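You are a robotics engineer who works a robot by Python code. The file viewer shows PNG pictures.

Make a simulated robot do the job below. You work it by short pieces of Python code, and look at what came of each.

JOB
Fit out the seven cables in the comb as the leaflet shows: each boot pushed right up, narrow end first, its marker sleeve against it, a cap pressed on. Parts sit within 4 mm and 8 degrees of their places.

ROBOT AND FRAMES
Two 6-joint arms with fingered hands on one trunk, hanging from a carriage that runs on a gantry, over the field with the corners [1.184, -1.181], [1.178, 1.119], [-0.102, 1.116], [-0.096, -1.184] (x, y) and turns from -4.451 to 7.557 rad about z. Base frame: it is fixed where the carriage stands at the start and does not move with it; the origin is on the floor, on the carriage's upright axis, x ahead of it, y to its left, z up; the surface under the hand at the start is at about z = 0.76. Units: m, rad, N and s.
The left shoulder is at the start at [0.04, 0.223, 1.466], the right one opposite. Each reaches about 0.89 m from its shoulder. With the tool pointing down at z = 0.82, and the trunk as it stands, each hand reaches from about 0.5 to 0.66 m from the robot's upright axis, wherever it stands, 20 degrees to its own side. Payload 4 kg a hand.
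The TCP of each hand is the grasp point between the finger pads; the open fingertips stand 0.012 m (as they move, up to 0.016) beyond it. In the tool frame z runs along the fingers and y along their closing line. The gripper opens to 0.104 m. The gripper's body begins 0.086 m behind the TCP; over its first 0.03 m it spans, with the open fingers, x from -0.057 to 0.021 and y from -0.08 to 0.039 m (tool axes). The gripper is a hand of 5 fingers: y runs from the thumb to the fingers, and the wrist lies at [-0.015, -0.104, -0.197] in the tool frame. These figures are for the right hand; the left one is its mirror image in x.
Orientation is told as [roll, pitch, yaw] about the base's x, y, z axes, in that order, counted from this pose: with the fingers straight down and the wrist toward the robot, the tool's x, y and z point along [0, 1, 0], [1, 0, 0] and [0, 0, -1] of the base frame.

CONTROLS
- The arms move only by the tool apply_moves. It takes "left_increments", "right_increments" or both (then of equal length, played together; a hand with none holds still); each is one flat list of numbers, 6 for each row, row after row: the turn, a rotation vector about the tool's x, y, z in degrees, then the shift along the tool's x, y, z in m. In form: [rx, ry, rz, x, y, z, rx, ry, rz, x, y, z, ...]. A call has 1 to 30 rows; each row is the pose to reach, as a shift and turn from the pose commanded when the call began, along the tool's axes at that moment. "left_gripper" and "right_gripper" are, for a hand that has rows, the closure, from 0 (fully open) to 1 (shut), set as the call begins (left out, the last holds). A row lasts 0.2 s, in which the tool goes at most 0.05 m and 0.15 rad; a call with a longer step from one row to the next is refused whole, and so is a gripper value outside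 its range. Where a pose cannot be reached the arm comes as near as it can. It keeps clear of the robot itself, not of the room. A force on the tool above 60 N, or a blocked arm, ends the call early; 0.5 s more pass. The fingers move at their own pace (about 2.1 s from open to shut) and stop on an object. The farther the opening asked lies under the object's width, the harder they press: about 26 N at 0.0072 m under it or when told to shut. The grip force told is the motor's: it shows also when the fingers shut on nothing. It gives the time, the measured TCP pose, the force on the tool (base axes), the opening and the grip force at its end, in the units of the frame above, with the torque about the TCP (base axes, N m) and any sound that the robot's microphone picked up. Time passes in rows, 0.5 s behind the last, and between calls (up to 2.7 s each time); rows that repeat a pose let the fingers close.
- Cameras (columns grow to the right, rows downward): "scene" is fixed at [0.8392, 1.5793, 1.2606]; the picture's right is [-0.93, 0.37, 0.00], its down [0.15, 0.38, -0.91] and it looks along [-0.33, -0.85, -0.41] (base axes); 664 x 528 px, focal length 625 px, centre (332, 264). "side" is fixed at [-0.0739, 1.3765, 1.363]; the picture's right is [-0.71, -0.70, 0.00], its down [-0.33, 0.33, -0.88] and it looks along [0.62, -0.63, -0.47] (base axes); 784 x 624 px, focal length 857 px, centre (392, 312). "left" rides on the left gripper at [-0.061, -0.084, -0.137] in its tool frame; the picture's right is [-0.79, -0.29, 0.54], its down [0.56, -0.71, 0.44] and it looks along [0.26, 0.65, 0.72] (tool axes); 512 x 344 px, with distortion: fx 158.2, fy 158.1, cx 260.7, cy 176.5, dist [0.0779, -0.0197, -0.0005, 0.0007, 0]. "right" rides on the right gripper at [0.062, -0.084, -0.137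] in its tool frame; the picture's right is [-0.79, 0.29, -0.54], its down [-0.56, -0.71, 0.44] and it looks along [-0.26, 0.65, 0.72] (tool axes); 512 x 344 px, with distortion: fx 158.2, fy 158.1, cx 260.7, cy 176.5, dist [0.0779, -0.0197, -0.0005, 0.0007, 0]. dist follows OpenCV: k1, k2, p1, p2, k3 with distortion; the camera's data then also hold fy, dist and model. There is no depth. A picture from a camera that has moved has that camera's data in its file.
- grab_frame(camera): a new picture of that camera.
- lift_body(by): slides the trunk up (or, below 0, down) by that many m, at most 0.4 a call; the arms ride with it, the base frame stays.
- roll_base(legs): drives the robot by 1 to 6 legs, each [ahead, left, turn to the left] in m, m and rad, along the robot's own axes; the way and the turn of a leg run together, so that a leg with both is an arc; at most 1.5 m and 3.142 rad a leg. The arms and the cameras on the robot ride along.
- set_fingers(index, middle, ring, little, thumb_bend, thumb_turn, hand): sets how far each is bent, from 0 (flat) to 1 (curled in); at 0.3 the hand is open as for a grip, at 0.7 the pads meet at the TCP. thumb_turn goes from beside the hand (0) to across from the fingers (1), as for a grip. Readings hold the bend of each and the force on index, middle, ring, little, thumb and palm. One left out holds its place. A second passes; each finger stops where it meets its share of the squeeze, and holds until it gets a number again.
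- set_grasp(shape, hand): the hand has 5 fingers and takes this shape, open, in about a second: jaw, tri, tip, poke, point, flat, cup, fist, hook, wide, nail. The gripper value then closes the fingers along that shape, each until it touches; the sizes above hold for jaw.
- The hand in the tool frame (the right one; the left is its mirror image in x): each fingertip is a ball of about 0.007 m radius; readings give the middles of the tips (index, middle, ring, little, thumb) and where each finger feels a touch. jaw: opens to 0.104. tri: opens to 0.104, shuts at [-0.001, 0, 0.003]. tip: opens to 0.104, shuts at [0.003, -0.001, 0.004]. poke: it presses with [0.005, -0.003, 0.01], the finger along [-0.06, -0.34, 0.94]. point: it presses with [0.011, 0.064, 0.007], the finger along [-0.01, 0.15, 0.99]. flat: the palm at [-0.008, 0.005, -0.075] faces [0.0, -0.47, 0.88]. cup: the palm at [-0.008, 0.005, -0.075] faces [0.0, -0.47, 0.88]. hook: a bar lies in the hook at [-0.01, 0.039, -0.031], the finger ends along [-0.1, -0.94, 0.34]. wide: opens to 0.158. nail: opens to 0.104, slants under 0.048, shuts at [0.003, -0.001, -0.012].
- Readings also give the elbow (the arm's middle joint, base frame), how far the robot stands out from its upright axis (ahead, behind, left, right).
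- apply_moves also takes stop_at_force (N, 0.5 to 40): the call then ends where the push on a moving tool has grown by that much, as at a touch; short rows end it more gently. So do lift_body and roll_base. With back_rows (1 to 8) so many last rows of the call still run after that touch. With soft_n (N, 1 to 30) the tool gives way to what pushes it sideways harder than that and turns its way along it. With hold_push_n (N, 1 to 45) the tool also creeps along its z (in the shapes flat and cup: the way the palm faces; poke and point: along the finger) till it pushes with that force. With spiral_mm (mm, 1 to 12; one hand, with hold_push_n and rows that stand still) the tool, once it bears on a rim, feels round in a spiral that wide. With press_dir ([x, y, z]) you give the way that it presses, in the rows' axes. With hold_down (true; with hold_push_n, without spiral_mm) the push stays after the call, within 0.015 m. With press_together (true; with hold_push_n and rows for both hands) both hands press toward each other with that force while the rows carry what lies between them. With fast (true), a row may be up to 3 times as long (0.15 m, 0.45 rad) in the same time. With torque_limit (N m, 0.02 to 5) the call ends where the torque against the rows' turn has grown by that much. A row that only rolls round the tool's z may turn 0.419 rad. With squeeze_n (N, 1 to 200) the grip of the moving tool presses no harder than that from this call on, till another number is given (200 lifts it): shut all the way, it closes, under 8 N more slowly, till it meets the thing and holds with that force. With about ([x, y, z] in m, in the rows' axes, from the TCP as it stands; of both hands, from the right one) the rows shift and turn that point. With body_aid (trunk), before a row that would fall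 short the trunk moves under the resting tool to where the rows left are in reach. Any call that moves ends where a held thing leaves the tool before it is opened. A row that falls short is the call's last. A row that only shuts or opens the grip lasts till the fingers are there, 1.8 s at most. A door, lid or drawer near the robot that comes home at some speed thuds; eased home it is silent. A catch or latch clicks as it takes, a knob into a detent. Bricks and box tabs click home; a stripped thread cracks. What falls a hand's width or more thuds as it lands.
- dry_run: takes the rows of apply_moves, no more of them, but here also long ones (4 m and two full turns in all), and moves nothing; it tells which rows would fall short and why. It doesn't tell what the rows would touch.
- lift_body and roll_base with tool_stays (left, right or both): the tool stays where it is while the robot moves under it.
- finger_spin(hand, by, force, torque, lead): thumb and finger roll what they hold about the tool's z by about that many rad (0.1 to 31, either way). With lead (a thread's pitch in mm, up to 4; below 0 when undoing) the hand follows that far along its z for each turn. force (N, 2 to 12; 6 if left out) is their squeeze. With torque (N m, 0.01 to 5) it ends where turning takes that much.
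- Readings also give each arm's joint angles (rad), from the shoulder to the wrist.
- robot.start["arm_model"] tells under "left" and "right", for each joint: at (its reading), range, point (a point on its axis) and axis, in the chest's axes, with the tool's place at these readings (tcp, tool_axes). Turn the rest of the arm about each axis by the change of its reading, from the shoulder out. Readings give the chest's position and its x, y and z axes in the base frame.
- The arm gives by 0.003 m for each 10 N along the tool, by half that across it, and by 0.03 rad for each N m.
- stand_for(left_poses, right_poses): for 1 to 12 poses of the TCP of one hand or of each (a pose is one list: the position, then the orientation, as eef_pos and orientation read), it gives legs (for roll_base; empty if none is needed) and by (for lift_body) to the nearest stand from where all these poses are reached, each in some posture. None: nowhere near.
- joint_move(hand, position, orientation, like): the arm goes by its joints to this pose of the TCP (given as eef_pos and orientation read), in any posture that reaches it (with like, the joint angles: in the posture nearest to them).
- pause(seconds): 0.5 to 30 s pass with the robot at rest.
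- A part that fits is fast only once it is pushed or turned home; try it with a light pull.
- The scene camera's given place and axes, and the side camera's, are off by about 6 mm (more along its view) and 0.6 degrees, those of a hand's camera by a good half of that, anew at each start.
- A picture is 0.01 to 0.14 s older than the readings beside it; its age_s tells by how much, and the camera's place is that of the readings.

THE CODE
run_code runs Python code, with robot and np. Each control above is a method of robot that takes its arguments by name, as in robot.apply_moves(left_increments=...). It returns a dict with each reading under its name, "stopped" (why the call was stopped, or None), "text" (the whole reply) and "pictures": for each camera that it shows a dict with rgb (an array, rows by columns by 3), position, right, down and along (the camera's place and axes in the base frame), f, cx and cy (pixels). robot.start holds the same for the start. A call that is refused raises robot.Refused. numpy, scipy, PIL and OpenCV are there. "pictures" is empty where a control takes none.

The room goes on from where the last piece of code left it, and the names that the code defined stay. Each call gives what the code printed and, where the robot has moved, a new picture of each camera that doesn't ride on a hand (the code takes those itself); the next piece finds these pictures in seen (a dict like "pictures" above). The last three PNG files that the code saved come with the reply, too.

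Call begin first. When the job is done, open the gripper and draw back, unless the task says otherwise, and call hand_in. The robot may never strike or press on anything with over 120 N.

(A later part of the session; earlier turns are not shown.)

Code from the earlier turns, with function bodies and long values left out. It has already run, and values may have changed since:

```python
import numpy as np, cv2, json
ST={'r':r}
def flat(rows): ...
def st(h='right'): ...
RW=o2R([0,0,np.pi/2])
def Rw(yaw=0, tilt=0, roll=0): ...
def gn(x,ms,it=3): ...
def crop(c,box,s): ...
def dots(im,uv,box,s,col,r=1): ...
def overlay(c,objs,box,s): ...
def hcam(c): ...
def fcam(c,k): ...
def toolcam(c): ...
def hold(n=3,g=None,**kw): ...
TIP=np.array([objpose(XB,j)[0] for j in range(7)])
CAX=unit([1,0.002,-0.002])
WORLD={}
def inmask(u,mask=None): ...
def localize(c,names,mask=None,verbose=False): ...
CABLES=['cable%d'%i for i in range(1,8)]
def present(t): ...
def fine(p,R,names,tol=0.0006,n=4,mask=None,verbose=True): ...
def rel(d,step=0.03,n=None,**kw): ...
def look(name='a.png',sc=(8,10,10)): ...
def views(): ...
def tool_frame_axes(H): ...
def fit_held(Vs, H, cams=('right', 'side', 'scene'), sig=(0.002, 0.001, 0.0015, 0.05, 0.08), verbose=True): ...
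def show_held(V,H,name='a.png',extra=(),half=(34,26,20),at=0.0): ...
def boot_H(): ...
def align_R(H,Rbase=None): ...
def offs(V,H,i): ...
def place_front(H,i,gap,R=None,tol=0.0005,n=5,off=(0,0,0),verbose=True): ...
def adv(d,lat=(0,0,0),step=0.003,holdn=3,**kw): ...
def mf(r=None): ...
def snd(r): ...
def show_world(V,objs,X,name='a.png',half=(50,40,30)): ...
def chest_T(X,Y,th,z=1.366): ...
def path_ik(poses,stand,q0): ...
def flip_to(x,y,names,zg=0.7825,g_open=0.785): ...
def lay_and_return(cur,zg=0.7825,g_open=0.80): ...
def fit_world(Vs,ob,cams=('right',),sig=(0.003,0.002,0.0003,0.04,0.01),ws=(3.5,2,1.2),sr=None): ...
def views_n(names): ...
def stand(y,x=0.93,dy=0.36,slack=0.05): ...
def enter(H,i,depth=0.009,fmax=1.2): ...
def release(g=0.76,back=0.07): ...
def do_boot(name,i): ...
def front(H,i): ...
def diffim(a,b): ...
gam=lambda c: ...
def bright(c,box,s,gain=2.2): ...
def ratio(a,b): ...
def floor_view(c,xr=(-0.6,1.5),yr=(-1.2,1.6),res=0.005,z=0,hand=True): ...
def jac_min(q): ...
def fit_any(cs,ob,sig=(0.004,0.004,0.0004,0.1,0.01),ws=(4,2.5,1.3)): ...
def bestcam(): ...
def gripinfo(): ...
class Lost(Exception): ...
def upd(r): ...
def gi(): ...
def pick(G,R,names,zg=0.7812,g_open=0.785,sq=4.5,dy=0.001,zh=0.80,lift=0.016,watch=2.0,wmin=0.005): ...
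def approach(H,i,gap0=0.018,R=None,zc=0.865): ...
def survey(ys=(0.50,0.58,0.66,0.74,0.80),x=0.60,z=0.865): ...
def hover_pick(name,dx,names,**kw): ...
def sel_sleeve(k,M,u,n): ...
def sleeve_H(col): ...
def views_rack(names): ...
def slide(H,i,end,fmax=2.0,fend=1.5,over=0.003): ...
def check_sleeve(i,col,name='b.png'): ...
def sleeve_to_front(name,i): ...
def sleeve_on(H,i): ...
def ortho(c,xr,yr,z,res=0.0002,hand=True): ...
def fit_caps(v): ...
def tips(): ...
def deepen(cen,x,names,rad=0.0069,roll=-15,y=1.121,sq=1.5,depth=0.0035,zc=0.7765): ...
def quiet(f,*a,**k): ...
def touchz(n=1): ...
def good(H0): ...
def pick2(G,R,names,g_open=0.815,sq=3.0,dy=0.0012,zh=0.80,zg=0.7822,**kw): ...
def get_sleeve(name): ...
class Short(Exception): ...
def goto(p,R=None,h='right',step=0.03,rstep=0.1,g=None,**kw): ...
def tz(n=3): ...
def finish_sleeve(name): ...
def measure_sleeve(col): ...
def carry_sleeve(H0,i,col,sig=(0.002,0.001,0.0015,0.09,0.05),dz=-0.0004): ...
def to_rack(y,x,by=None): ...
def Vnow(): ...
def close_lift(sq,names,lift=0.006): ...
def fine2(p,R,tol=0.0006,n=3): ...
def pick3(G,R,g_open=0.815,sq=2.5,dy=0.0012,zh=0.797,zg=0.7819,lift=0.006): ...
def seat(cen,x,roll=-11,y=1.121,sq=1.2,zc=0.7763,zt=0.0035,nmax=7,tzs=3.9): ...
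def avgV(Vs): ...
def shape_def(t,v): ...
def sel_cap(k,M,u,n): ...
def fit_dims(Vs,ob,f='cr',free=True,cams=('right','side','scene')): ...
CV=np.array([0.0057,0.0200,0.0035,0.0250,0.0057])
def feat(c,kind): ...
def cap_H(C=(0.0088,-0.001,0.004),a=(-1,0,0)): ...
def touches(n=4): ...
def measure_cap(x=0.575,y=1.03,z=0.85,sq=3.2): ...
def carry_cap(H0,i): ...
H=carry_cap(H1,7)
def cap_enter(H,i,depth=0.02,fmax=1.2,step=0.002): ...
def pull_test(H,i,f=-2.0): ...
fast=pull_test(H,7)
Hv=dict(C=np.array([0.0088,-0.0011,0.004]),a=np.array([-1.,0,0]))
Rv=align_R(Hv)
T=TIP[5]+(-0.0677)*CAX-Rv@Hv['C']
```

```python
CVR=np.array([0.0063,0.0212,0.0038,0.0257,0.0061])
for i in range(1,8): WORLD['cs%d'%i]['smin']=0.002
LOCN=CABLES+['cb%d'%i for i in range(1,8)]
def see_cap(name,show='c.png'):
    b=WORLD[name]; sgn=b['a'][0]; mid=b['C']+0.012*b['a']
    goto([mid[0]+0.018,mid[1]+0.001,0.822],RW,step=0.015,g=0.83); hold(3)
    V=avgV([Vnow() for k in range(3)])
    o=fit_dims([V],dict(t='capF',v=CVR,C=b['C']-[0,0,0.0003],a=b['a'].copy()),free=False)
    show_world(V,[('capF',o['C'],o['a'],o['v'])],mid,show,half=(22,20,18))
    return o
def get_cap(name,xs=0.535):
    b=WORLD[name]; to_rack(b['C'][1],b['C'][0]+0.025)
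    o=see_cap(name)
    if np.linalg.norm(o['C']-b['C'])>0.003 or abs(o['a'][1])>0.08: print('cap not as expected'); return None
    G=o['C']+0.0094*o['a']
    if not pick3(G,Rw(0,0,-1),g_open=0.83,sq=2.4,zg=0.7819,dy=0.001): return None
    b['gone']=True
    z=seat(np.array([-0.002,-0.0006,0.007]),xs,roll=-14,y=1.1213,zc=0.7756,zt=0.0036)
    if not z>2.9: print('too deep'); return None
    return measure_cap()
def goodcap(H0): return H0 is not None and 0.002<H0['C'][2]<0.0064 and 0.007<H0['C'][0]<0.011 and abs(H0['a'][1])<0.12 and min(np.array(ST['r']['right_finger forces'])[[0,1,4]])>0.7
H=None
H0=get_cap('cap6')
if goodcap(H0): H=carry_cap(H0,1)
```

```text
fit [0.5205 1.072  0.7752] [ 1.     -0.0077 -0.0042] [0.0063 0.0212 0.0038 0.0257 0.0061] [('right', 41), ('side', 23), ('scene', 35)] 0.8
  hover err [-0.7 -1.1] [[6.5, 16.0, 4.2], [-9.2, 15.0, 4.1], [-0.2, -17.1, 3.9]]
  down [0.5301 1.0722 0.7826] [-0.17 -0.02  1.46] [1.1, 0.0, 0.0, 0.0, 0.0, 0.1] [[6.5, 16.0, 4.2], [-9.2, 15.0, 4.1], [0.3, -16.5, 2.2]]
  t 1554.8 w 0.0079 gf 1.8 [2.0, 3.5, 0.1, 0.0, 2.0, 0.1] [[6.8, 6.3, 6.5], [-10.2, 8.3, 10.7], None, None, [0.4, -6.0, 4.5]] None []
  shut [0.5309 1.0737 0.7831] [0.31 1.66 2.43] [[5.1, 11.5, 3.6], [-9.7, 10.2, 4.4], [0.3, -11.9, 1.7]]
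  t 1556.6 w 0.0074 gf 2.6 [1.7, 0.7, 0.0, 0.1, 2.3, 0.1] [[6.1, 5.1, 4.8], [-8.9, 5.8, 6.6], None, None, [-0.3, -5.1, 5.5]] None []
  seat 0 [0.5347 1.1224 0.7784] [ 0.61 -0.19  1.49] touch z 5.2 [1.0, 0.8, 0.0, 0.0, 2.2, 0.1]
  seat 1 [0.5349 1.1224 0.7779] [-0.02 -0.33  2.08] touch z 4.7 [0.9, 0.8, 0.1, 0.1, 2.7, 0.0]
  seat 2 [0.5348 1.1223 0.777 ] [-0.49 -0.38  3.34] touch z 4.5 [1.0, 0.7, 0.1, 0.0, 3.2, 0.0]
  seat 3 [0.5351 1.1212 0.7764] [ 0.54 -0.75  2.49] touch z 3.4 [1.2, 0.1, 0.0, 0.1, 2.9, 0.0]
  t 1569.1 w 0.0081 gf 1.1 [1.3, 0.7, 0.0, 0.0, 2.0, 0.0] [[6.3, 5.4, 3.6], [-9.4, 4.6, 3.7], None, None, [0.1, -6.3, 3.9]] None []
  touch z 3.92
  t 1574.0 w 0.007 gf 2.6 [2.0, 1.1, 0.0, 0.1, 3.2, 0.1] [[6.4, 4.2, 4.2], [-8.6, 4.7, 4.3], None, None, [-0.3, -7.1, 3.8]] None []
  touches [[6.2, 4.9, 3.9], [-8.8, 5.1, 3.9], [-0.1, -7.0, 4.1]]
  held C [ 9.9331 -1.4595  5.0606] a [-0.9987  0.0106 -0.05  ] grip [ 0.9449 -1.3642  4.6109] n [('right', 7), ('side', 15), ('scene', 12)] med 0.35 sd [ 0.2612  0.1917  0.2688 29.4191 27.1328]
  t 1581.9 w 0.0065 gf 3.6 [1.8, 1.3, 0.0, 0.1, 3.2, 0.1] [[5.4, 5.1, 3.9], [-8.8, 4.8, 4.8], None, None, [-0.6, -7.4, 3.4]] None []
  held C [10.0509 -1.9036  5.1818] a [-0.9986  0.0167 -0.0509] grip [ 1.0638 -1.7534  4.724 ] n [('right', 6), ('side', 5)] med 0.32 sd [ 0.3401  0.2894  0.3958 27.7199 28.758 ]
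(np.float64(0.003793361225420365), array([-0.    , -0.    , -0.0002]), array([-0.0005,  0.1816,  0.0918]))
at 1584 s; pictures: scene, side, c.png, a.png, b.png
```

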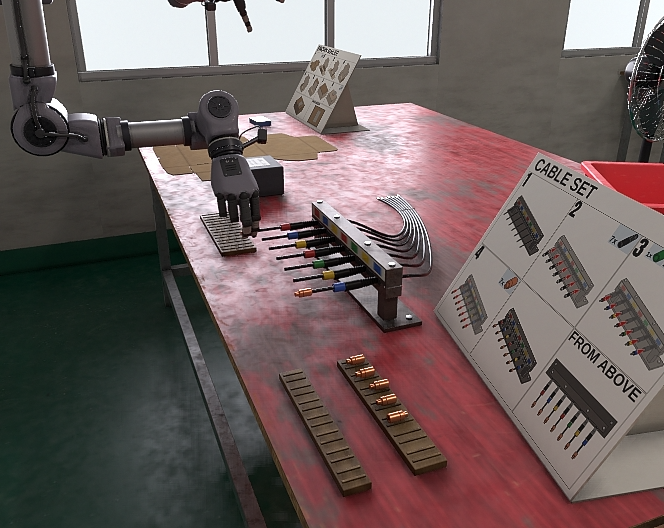

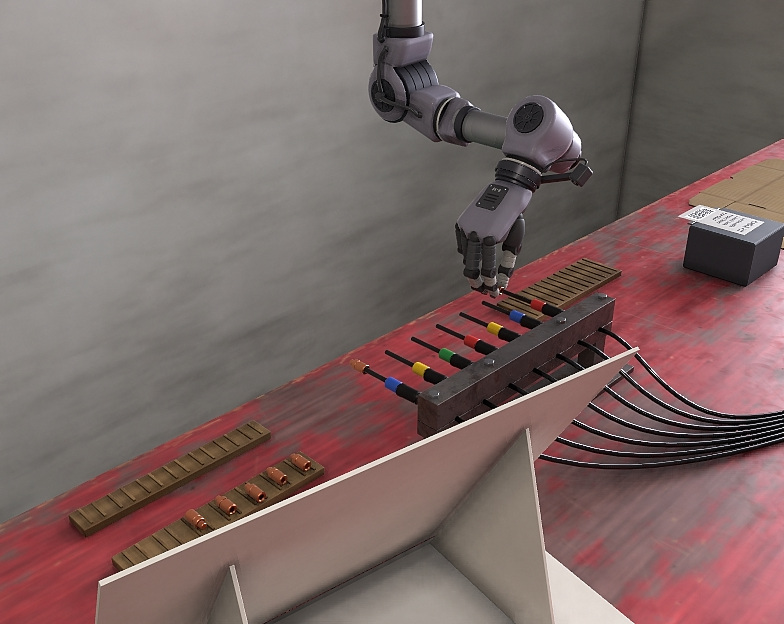

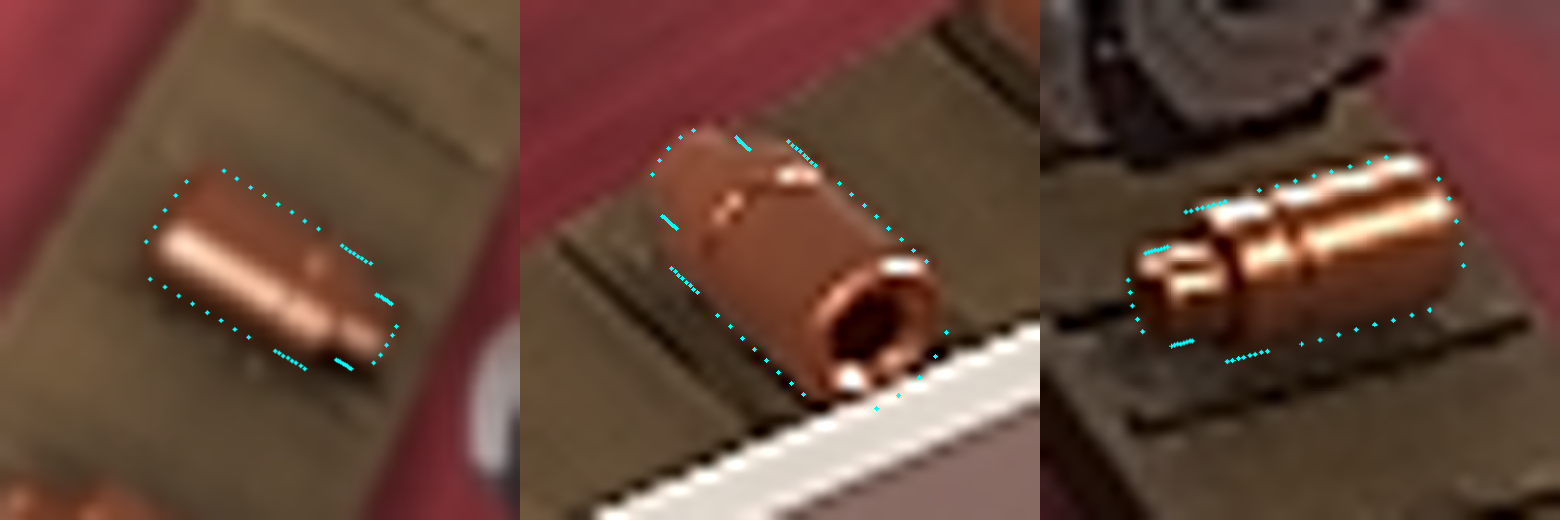

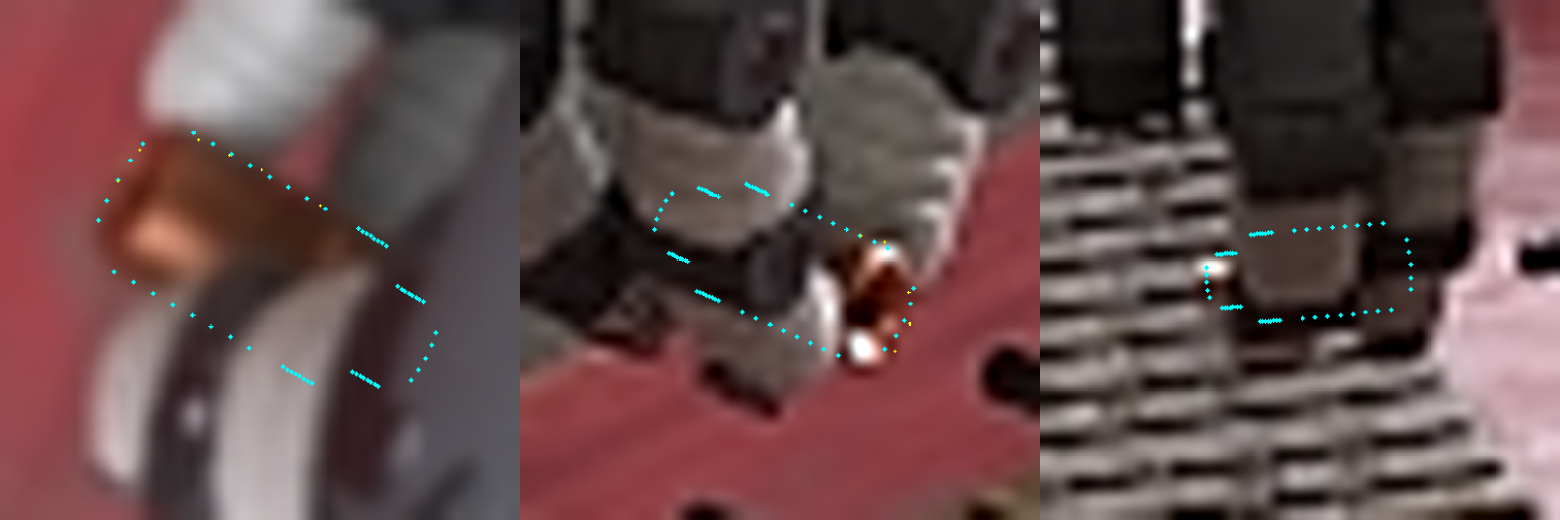

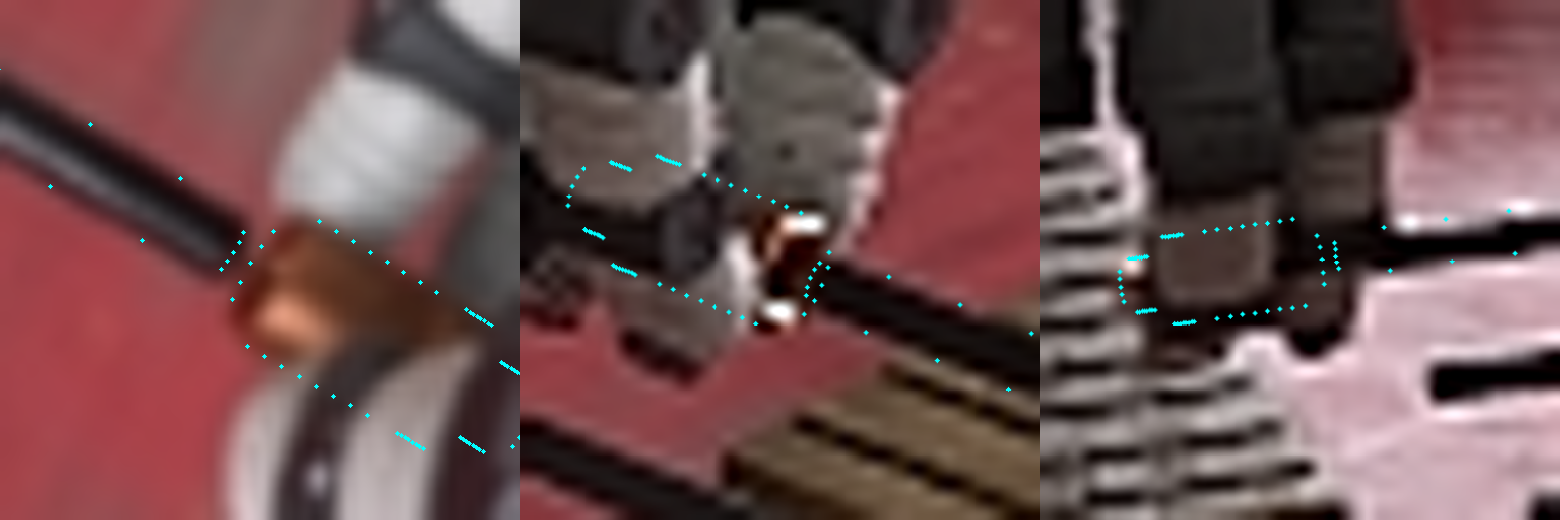

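```python
DONE={7:True}
def cap_on(H,i):
    WORLD['cable%d'%i]['smax']=-0.024
    g=cap_enter(H,i,depth=0.0165,fmax=1.2,step=0.0022)
    if g>-0.0112: print('  resistance early'); return False
    hold(4,g=1.0,squeeze_n=10); hold(4,g=1.0,squeeze_n=19); gripinfo()
    snap=False
    for k in range(11):
        r=adv(0.0013,stop_at_force=8); g,l,an=front(H,i)
        print('  press',round(g*1000,1),(l*1000).round(1)[1:],mf(),r['right_finger forces'])
        if snd(r): snap=True; break
        if mf()[0]>13 or r['stopped'] or g<-0.0185: break
    if not snap: print('  no snap'); return False
    if not pull_test(H,i): print('  not fast'); return False
    adv(0.0012); release(g=0.78,back=0.03)
    V=avgV([views() for k in range(2)]); Cc=TIP[i-1]-0.0133*CAX
    show_world(V,[('capF',Cc,CAX,CV)],Cc,'c.png',half=(36,26,22)); DONE[i]=True
    return True
print(cap_on(H,1))
```

```text
in 2.0 [0.1 0. ] [ 0.21  0.1  -0.36] [1.7, 1.3, 0.1, 0.0, 3.2, 0.0]
  in -0.5 [ 0.4 -0.6] [-0.13 -0.37 -0.13] [1.9, 1.7, 0.2, 0.0, 3.8, 0.1]
  in -3.1 [0.2 0. ] [-0.06  0.01  0.15] [2.1, 1.5, 0.1, 0.0, 3.7, 0.0]
  in -4.8 [-0.5  0.1] [-0.03 -0.17 -0.03] [2.1, 1.5, 0.0, 0.0, 3.5, 0.1]
  in -7.4 [ 0.2 -0.3] [-0.02  0.1  -0.05] [1.9, 1.5, 0.0, 0.1, 3.9, 0.1]
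  in -10.1 [-0.2  0.1] [-0.01  0.55 -0.05] [2.1, 1.5, 0.0, 0.2, 3.8, 0.0]
  in -12.3 [-0.2 -0.3] [ 0.2  -0.05 -0.05] [2.1, 1.5, 0.0, 0.0, 3.6, 0.0]
  in -13.9 [-0.1  0. ] [ 1.6  -1.02  0.69] [1.6, 1.3, 0.0, 0.0, 4.1, 0.0]
  t 1595.3 w 0.0063 gf 18.9 [8.3, 8.1, 0.0, 0.1, 18.0, 0.0] [[5.8, 4.7, 4.1], [-7.8, 5.3, 3.4], None, None, [-0.5, -5.7, 2.8]] None []
  press -14.1 [-0.3 -0. ] [ 1.61 -1.12  0.64] [8.4, 8.2, 0.0, 0.1, 17.9, 0.1]
  press -14.3 [-0.2 -0.4] [ 3.96 -0.61  1.11] [8.7, 8.6, 0.1, 0.0, 17.6, 0.0]
  press -14.7 [ 0.2 -1.2] [ 7.32 -1.38  2.36] [8.7, 8.0, 0.0, 0.1, 18.4, 0.1]
  press -14.8 [ 0.2 -0.9] [ 7.42 -1.44  1.35] [8.6, 7.8, 0.1, 0.0, 18.1, 0.0]
  SOUND [('heard', 'snap')]
  press -15.7 [ 0.2 -1.1] [10.29 -0.84  2.24] [8.9, 8.3, 0.1, 0.0, 18.1, 0.0]
  pull -14.9 [ 0.1 -0.6] [ 6.37 -1.74  0.64] []
  pull -13.5 [-0.7  0. ] [ 3.76 -1.27 -0.31] []
  pull -12.9 [-0.8  0.1] [-0.52 -1.39  0.05] []
  pull -12.4 [-0.7  0. ] [-3.32 -1.   -1.14] []
True
at 1611 s; pictures: scene, side, c.png
```

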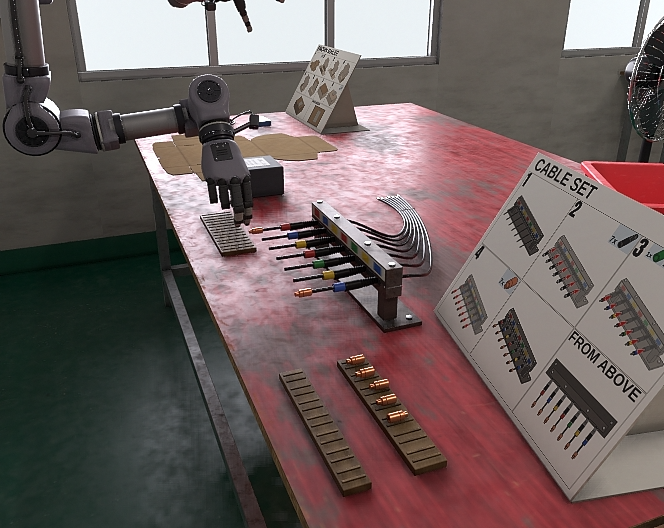

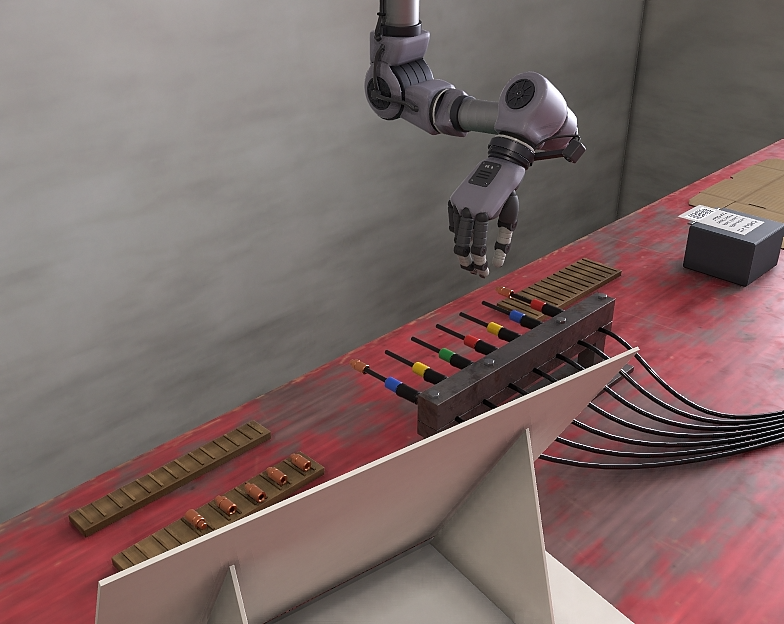

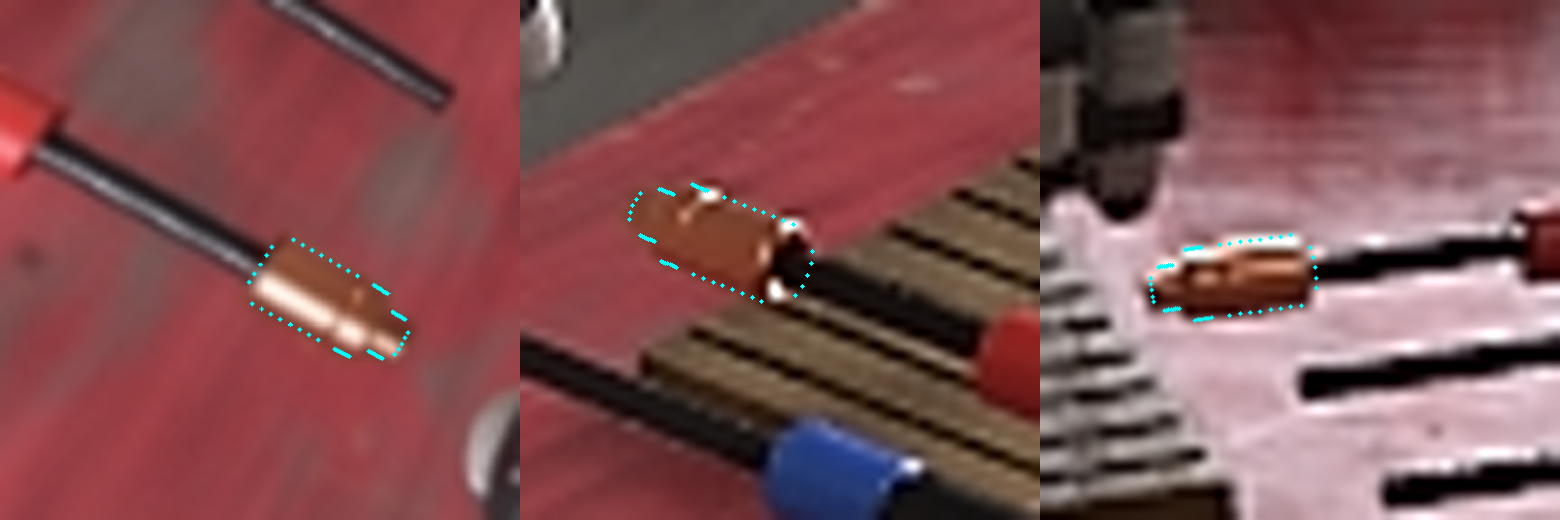

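```python
b=WORLD['cap5']; to_rack(b['C'][1],0.555,by=0.64)
o=see_cap('cap5')
G=o['C']+0.0123*o['a']; print(G)
z=None
if np.linalg.norm(o['C']-b['C'])<0.003 and pick3(G,Rw(0,0,-1),g_open=0.83,sq=2.4,zg=0.7819,dy=0.001):
    b['gone']=True
    z=seat(np.array([-0.002,-0.0006,0.007]),0.535,roll=-14,y=1.1213,zc=0.7756,zt=0.0036)
    if z>2.9:
        hold(3,g=1.0,squeeze_n=3.0); rel([0,0,0.012],step=0.004)
        goto([0.615,1.04,0.812],RW,step=0.012,rstep=0.06); hold(2); gripinfo(); print(touches())
        look('a.png')
        rows=[[0,0,-d,0,0,0] for d in range(15,181,15)]+[[0,0,-180,0,0,0.028]]
        print(robot.dry_run(right_increments=flat(rows))['text'][:500])
```

```text
fit [0.5469 1.0392 0.7756] [-0.9989  0.0474  0.0016] [0.0063 0.0212 0.0038 0.0257 0.0061] [('right', 35), ('side', 33), ('scene', 42)] 0.52
[0.5346 1.0397 0.7756]
  hover err [1.2 0.5] [[7.5, 16.3, 3.8], [-10.0, 15.9, 4.6], [0.1, -17.0, 2.1]]
  down [0.5345 1.0405 0.7823] [ 0.27 -0.02  0.53] [0.4, 0.0, 0.0, 0.1, 0.1, 0.0] [[7.5, 16.3, 3.8], [-10.0, 15.9, 4.6], [0.1, -17.0, 2.1]]
  t 1626.9 w 0.01 gf 2.6 [1.2, 2.0, 0.0, 0.0, 1.5, 0.0] [[5.7, 4.8, 5.0], [-11.4, 7.1, 9.1], None, None, [1.1, -5.5, 4.3]] None []
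  shut [0.535  1.0402 0.7826] [-0.21  1.03  0.56] [[6.5, 10.0, 4.5], [-9.9, 11.8, 3.5], [1.0, -12.2, 2.4]]
  t 1628.8 w 0.0094 gf 2.4 [0.7, 1.0, 0.0, 0.0, 1.7, 0.0] [[6.2, 4.2, 4.6], [-9.8, 4.1, 4.7], None, None, [-0.9, -6.8, 4.8]] None []
  seat 0 [0.5346 1.1216 0.7794] [ 0.13 -0.16  1.78] touch z 5.4 [0.7, 1.0, 0.0, 0.0, 2.0, 0.0]
  seat 1 [0.5351 1.1231 0.7785] [ 0.2  -0.23  3.1 ] touch z 5.1 [0.8, 1.0, 0.1, 0.0, 3.1, 0.0]
  seat 2 [0.5351 1.1228 0.7782] [0.29 0.25 3.3 ] touch z 4.9 [1.2, 1.3, 0.0, 0.0, 2.9, 0.0]
  seat 3 [0.5343 1.1224 0.7755] [ 0.   -0.17  2.42] touch z 3.6 [1.1, 1.2, 0.0, 0.1, 2.7, 0.1]
  t 1641.6 w 0.0075 gf 1.6 [1.2, 1.0, 0.0, 0.0, 2.2, 0.1] [[7.1, 5.2, 3.9], [-10.3, 3.5, 4.3], None, None, [-0.1, -7.8, 3.4]] None []
  touch z 4.02
  t 1646.1 w 0.0087 gf 3.2 [1.8, 1.6, 0.1, 0.1, 3.4, 0.0] [[7.6, 5.1, 3.8], [-9.9, 4.0, 4.5], None, None, [0.5, -7.6, 3.4]] None []
[[7.2, 5.0, 4.1], [-10.0, 3.9, 4.2], [-0.0, -7.1, 2.7]]
every row is in reach
right fingertips at the last pose, as now bent (base frame): [[0.622, 1.029, 0.781], [0.606, 1.03, 0.781], [0.589, 1.046, 0.846], [0.573, 1.049, 0.851], [0.615, 1.053, 0.782]]
at 1647 s; pictures: scene, side, c.png, a.png
```

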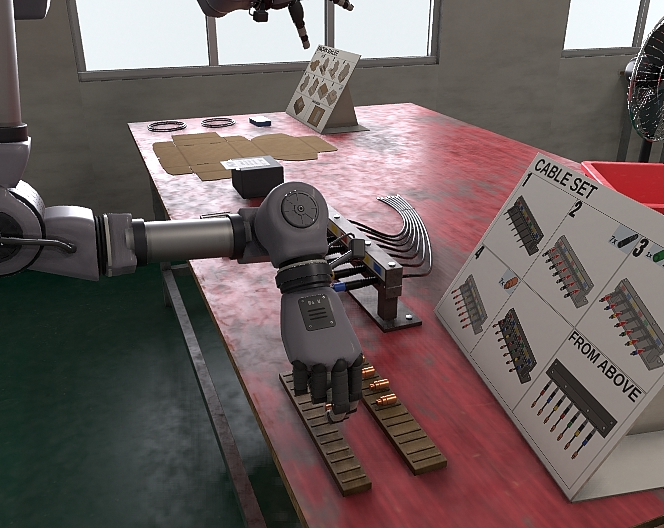

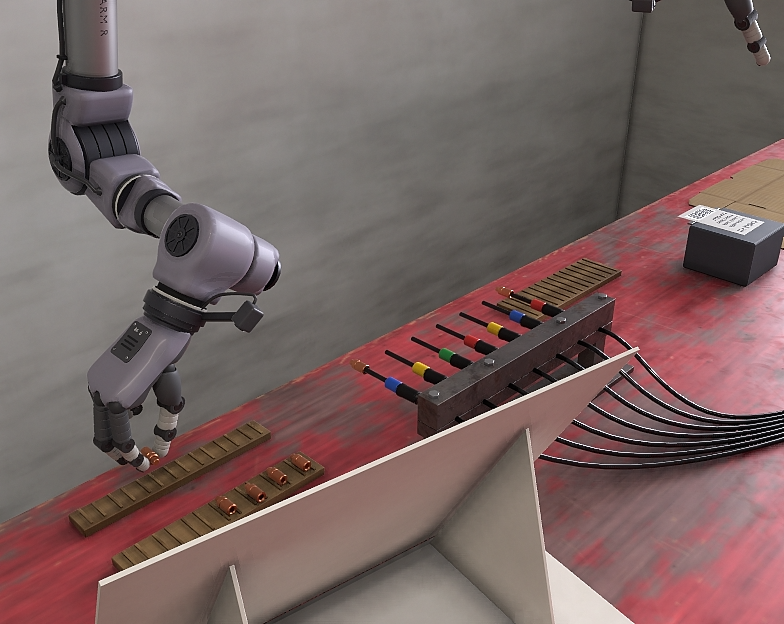

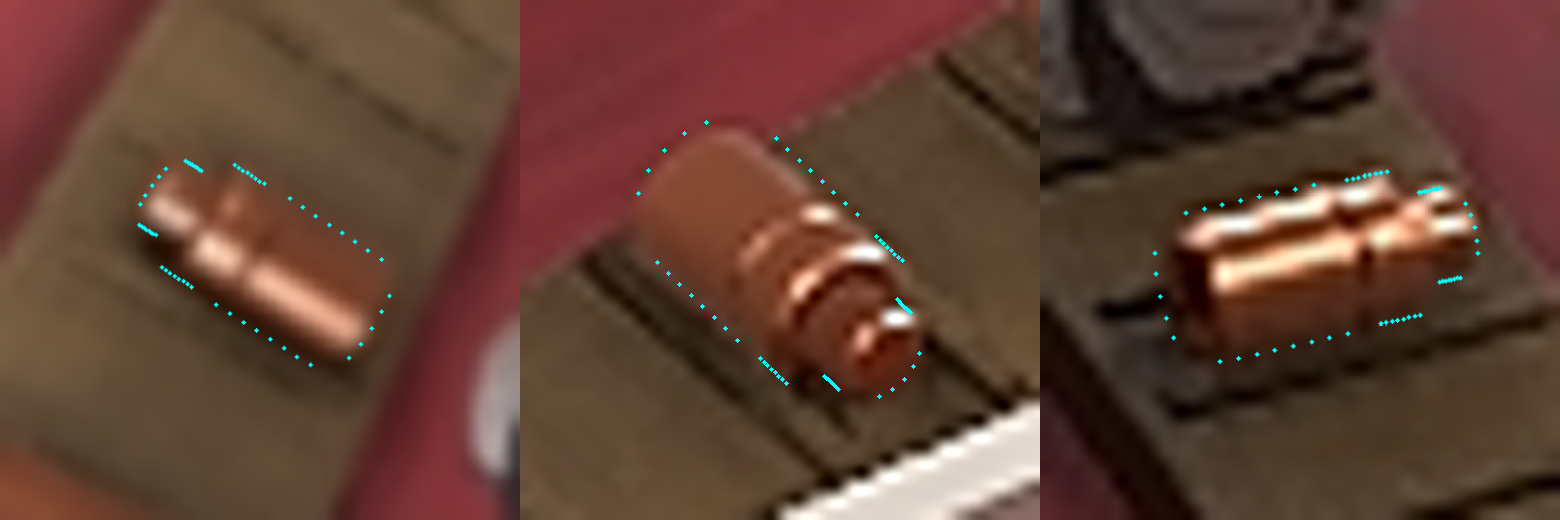

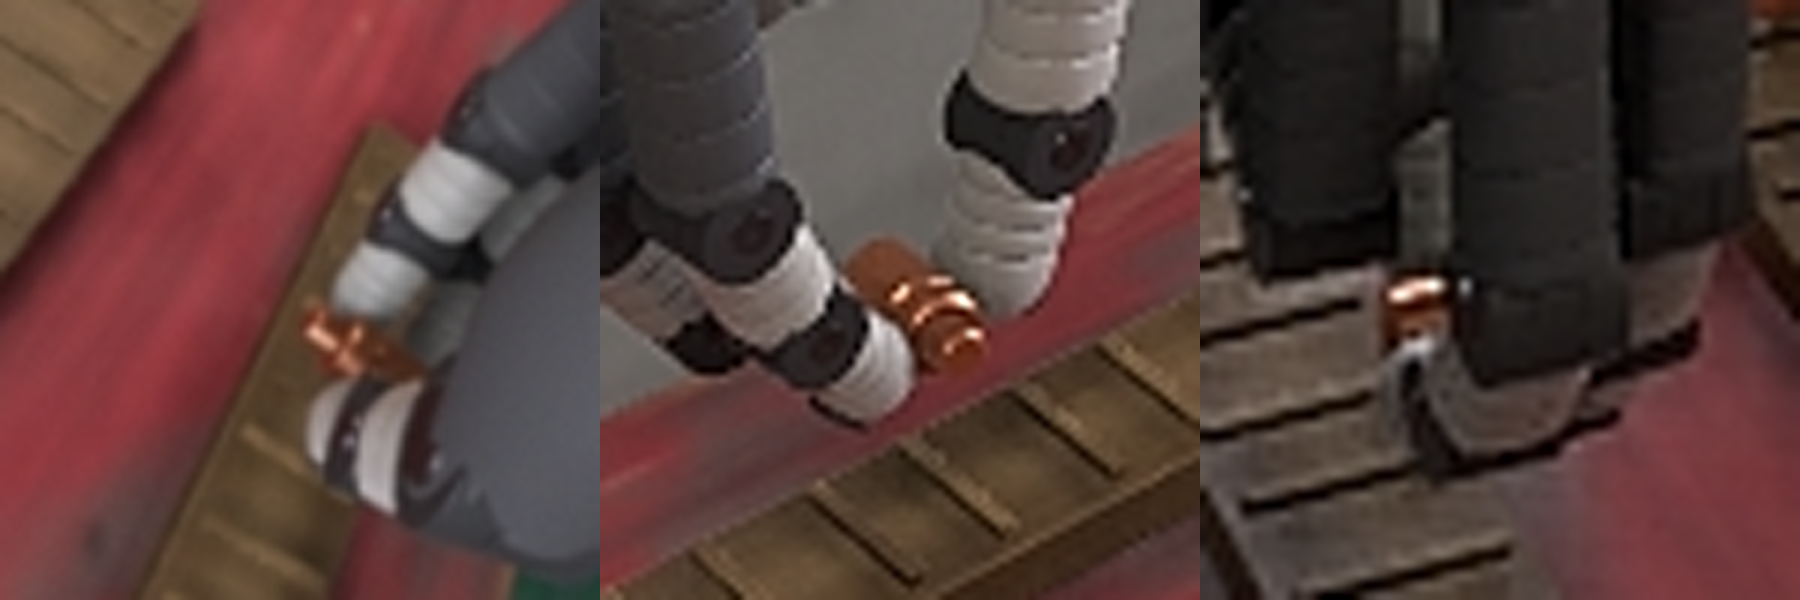

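```python
T=np.array([0.622,1.0391,0.812])
for yw in (60,120,180):
    goto(T,Rw(yw),rstep=0.08); gripinfo()
hold(2); st()
goto([T[0],T[1],0.792],Rw(180),step=0.005); hold(2)
pm,Rm=fine2([T[0],T[1],0.792],Rw(180),tol=0.0008,n=2); print(pm)
r=rel([0,0,0.7828-pm[2]],step=0.002,stop_at_force=2.0); hold(3); print(bestcam()[1],mf()); gripinfo()
look('a.png')
```

```text
t 1650.7 w 0.0087 gf 2.7 [1.9, 1.4, 0.0, 0.0, 3.4, 0.1] [[7.2, 4.7, 4.3], [-10.3, 3.7, 3.8], None, None, [0.5, -6.6, 3.6]] None []
  t 1654.0 w 0.0069 gf 2.6 [1.4, 1.5, 0.0, 0.0, 3.2, 0.0] [[7.1, 4.8, 5.6], [-9.8, 4.0, 4.6], None, None, [-1.4, -7.5, 2.5]] None []
  t 1657.2 w 0.0058 gf 3.3 [1.7, 1.4, 0.0, 0.1, 3.2, 0.0] [[7.1, 4.4, 4.4], [-10.0, 4.6, 3.5], None, None, [-0.1, -7.5, 4.1]] None []
t 1657.6 pos [0.621, 1.0399, 0.8116] ori [0.001, 0.003, -1.575] F [0.8, -0.5, -0.2] [0.38, -0.49, -0.39] w 0.0057 gf 2.9 ff [1.8, 1.4, 0.1, 0.1, 3.1, 0.0]
[0.622  1.0388 0.7923]
[0.6222 1.0399 0.7825] [ 0.3  -0.21  0.6 ]
  t 1662.9 w 0.0071 gf 3.5 [1.6, 2.6, 0.0, 0.0, 3.2, 0.0] [[8.3, 4.8, 5.3], [-10.2, 4.4, 7.2], None, None, [0.3, -6.4, 2.4]] None []
at 1663 s; pictures: scene, side, a.png
```

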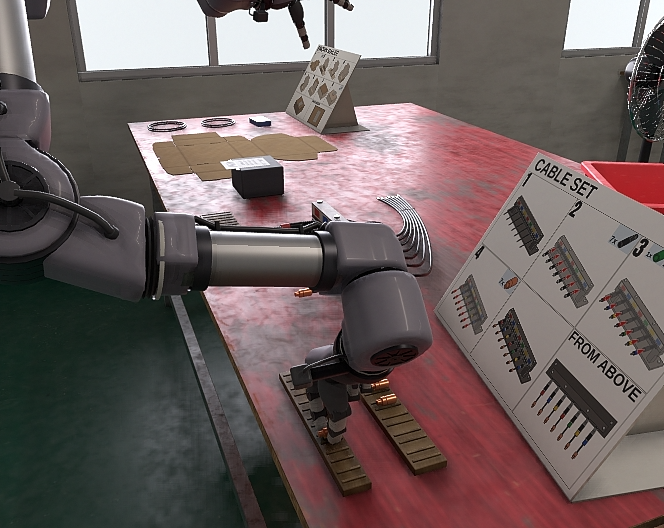

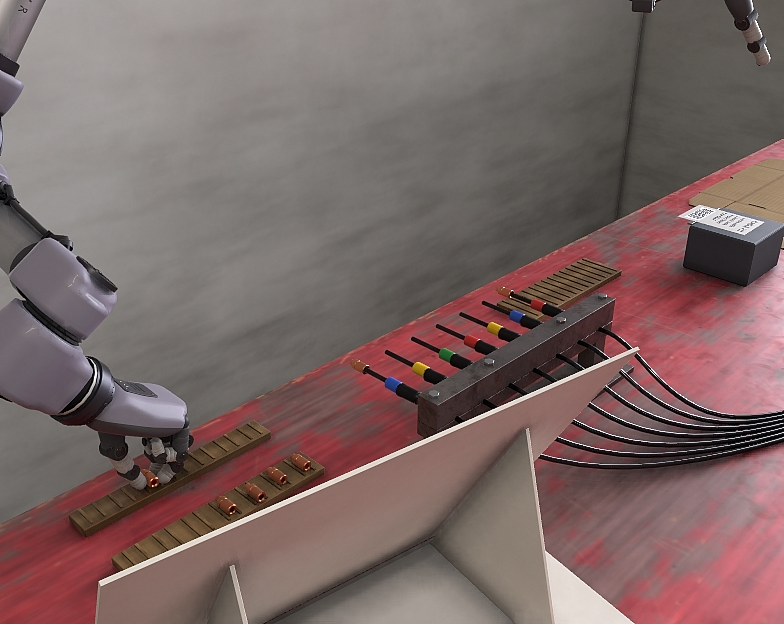

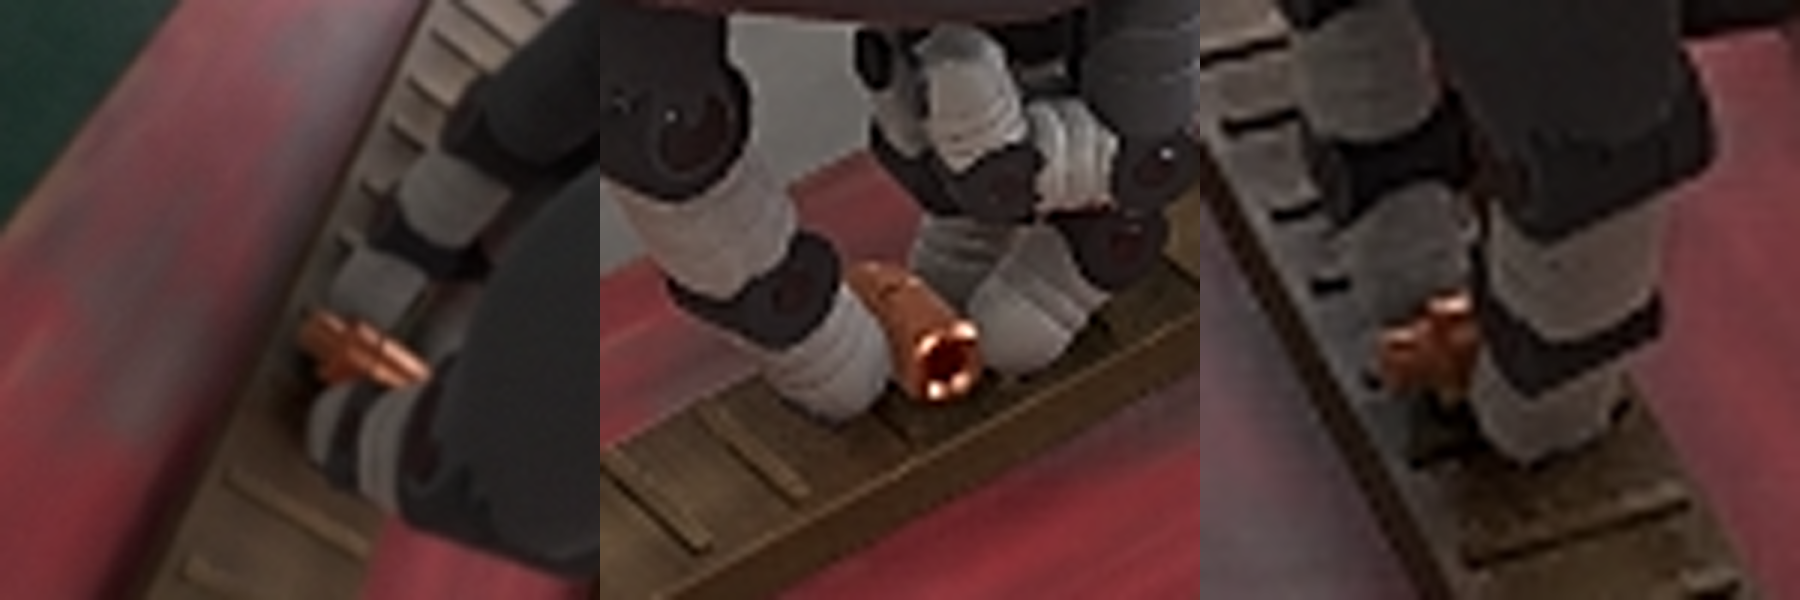

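```python
hold(6,g=0.82); rel([0,0,0.02],step=0.004)
T=np.array([0.622,1.0391,0.825]); goto(T,Rw(180),step=0.012)
for yw in (120,60,0): goto(T,Rw(yw),rstep=0.11)
b=WORLD['cap5']; b.pop('gone'); b['C']=np.array([0.6098,1.0404,0.7755]); b['a']=np.array([1.,0,0])
o=see_cap('cap5')
```

```text
fit [0.6109 1.0394 0.7753] [ 0.9993 -0.0005  0.0386] [0.0063 0.0212 0.0038 0.0257 0.0061] [('right', 32), ('side', 20), ('scene', 39)] 0.66
at 1676 s; pictures: scene, side, c.png
```

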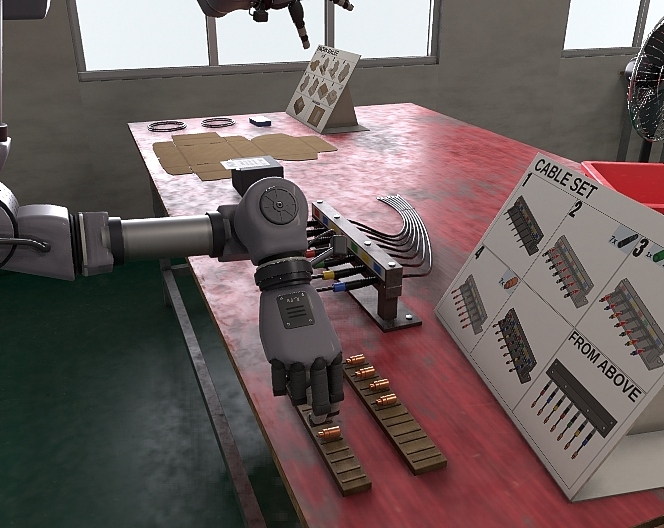

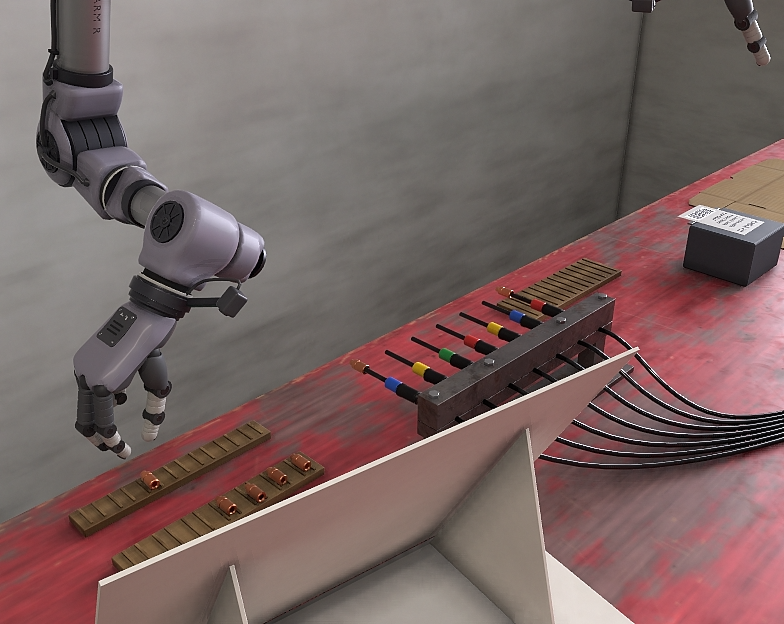

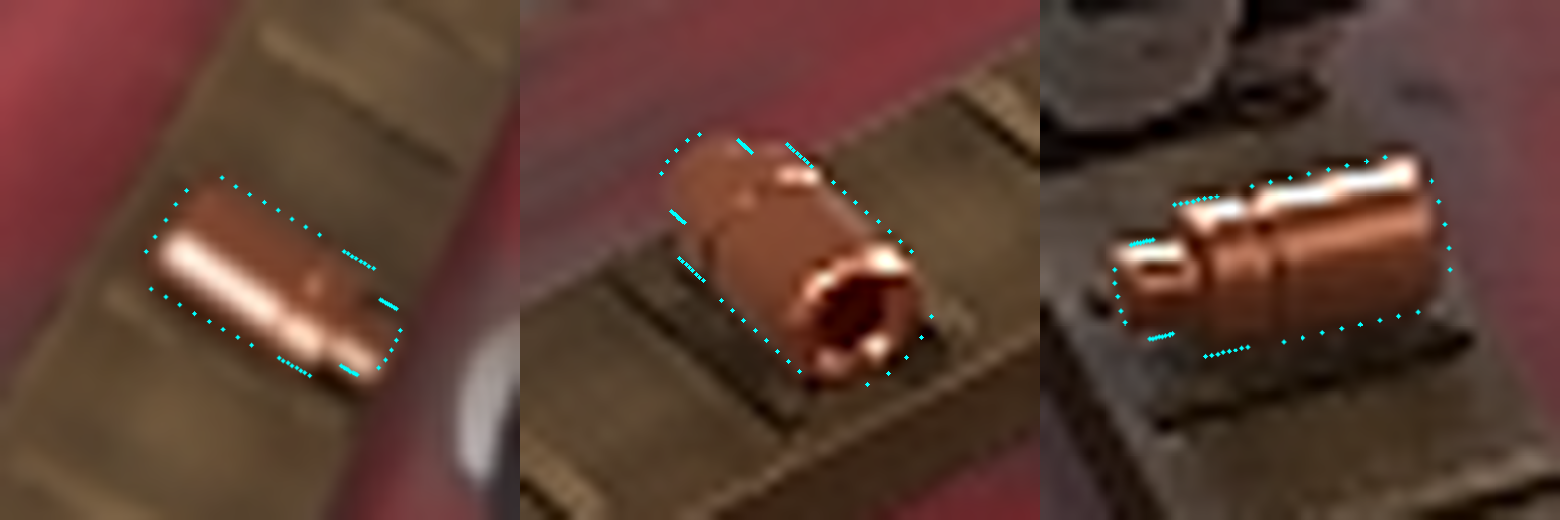

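```python
def cap_from(o,name,xs):
    G=o['C']+0.0094*o['a']
    if not pick3(G,Rw(0,0,-1),g_open=0.83,sq=2.4,zg=0.7819,dy=0.001): return None
    WORLD[name]['gone']=True
    z=seat(np.array([-0.002,-0.0006,0.007]),xs,roll=-14,y=1.1213,zc=0.7756,zt=0.0036)
    if not z>2.9: print('too deep'); return None
    return measure_cap()
H=None
H0=cap_from(o,'cap5',0.622)
print(goodcap(H0))
if goodcap(H0): H=carry_cap(H0,2)
```

```text
hover err [0.4 0.4] [[6.6, 16.3, 4.1], [-9.9, 16.4, 4.2], [0.4, -17.3, 2.5]]
  down [0.6205 1.0406 0.7825] [0.07 0.09 0.2 ] [0.0, 0.0, 0.1, 0.0, 0.1, 0.0] [[6.6, 16.3, 4.1], [-9.9, 16.4, 4.2], [0.4, -17.3, 2.5]]
  down2 [0.6201 1.0411 0.782 ] [0.28 0.18 2.15] [1.7, 0.0, 0.0, 0.1, 0.0, 0.0]
  t 1686.8 w 0.0053 gf 2.0 [2.5, 4.0, 0.0, 0.0, 3.8, 0.0] [[6.3, 5.5, 6.0], [-10.1, 7.0, 8.8], None, None, [0.2, -6.2, 3.9]] None []
  shut [0.6198 1.0413 0.7836] [-0.08  1.7   2.88] [[4.9, 10.9, 4.5], [-10.3, 11.0, 3.7], [0.3, -12.7, 2.0]]
  t 1688.5 w 0.0049 gf 1.8 [2.3, 1.4, 0.0, 0.1, 3.8, 0.0] [[5.6, 5.3, 6.4], [-10.0, 5.0, 5.5], None, None, [-0.5, -6.1, 4.9]] None []
  seat 0 [0.6209 1.1209 0.7798] [ 0.27 -0.08  1.56] touch z 6.0 [1.6, 1.0, 0.1, 0.1, 3.1, 0.0]
  seat 1 [0.6205 1.1216 0.7783] [0.91 0.28 3.65] touch z 5.2 [1.6, 1.4, 0.0, 0.1, 3.8, 0.0]
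  seat 2 [0.6207 1.1214 0.778 ] [0.23 0.45 4.51] touch z 5.3 [1.7, 1.7, 0.1, 0.0, 3.9, 0.0]
  t 1700.2 w 0.0039 gf 2.0 [2.1, 0.9, 0.1, 0.0, 3.0, 0.0] [[6.6, 4.5, 6.3], [-9.6, 5.0, 6.3], None, None, [0.1, -6.6, 5.4]] None []
  touch z 5.68
  t 1705.0 w 0.0035 gf 2.6 [2.0, 1.6, 0.0, 0.0, 3.9, 0.0] [[6.2, 4.9, 5.6], [-10.0, 5.0, 6.5], None, None, [0.5, -5.3, 5.3]] None []
  touches [[6.5, 4.7, 5.8], [-9.7, 4.5, 5.8], [-0.1, -6.2, 5.4]]
  held C [ 8.5992 -0.7376  7.4463] a [-0.9979 -0.0151 -0.0637] grip [-0.3815 -0.8734  6.8732] n [('right', 7), ('side', 13), ('scene', 12)] med 0.31 sd [ 0.284   0.2287  0.3408 28.2716 31.5101]
False
at 1706 s; pictures: scene, side, a.png
```

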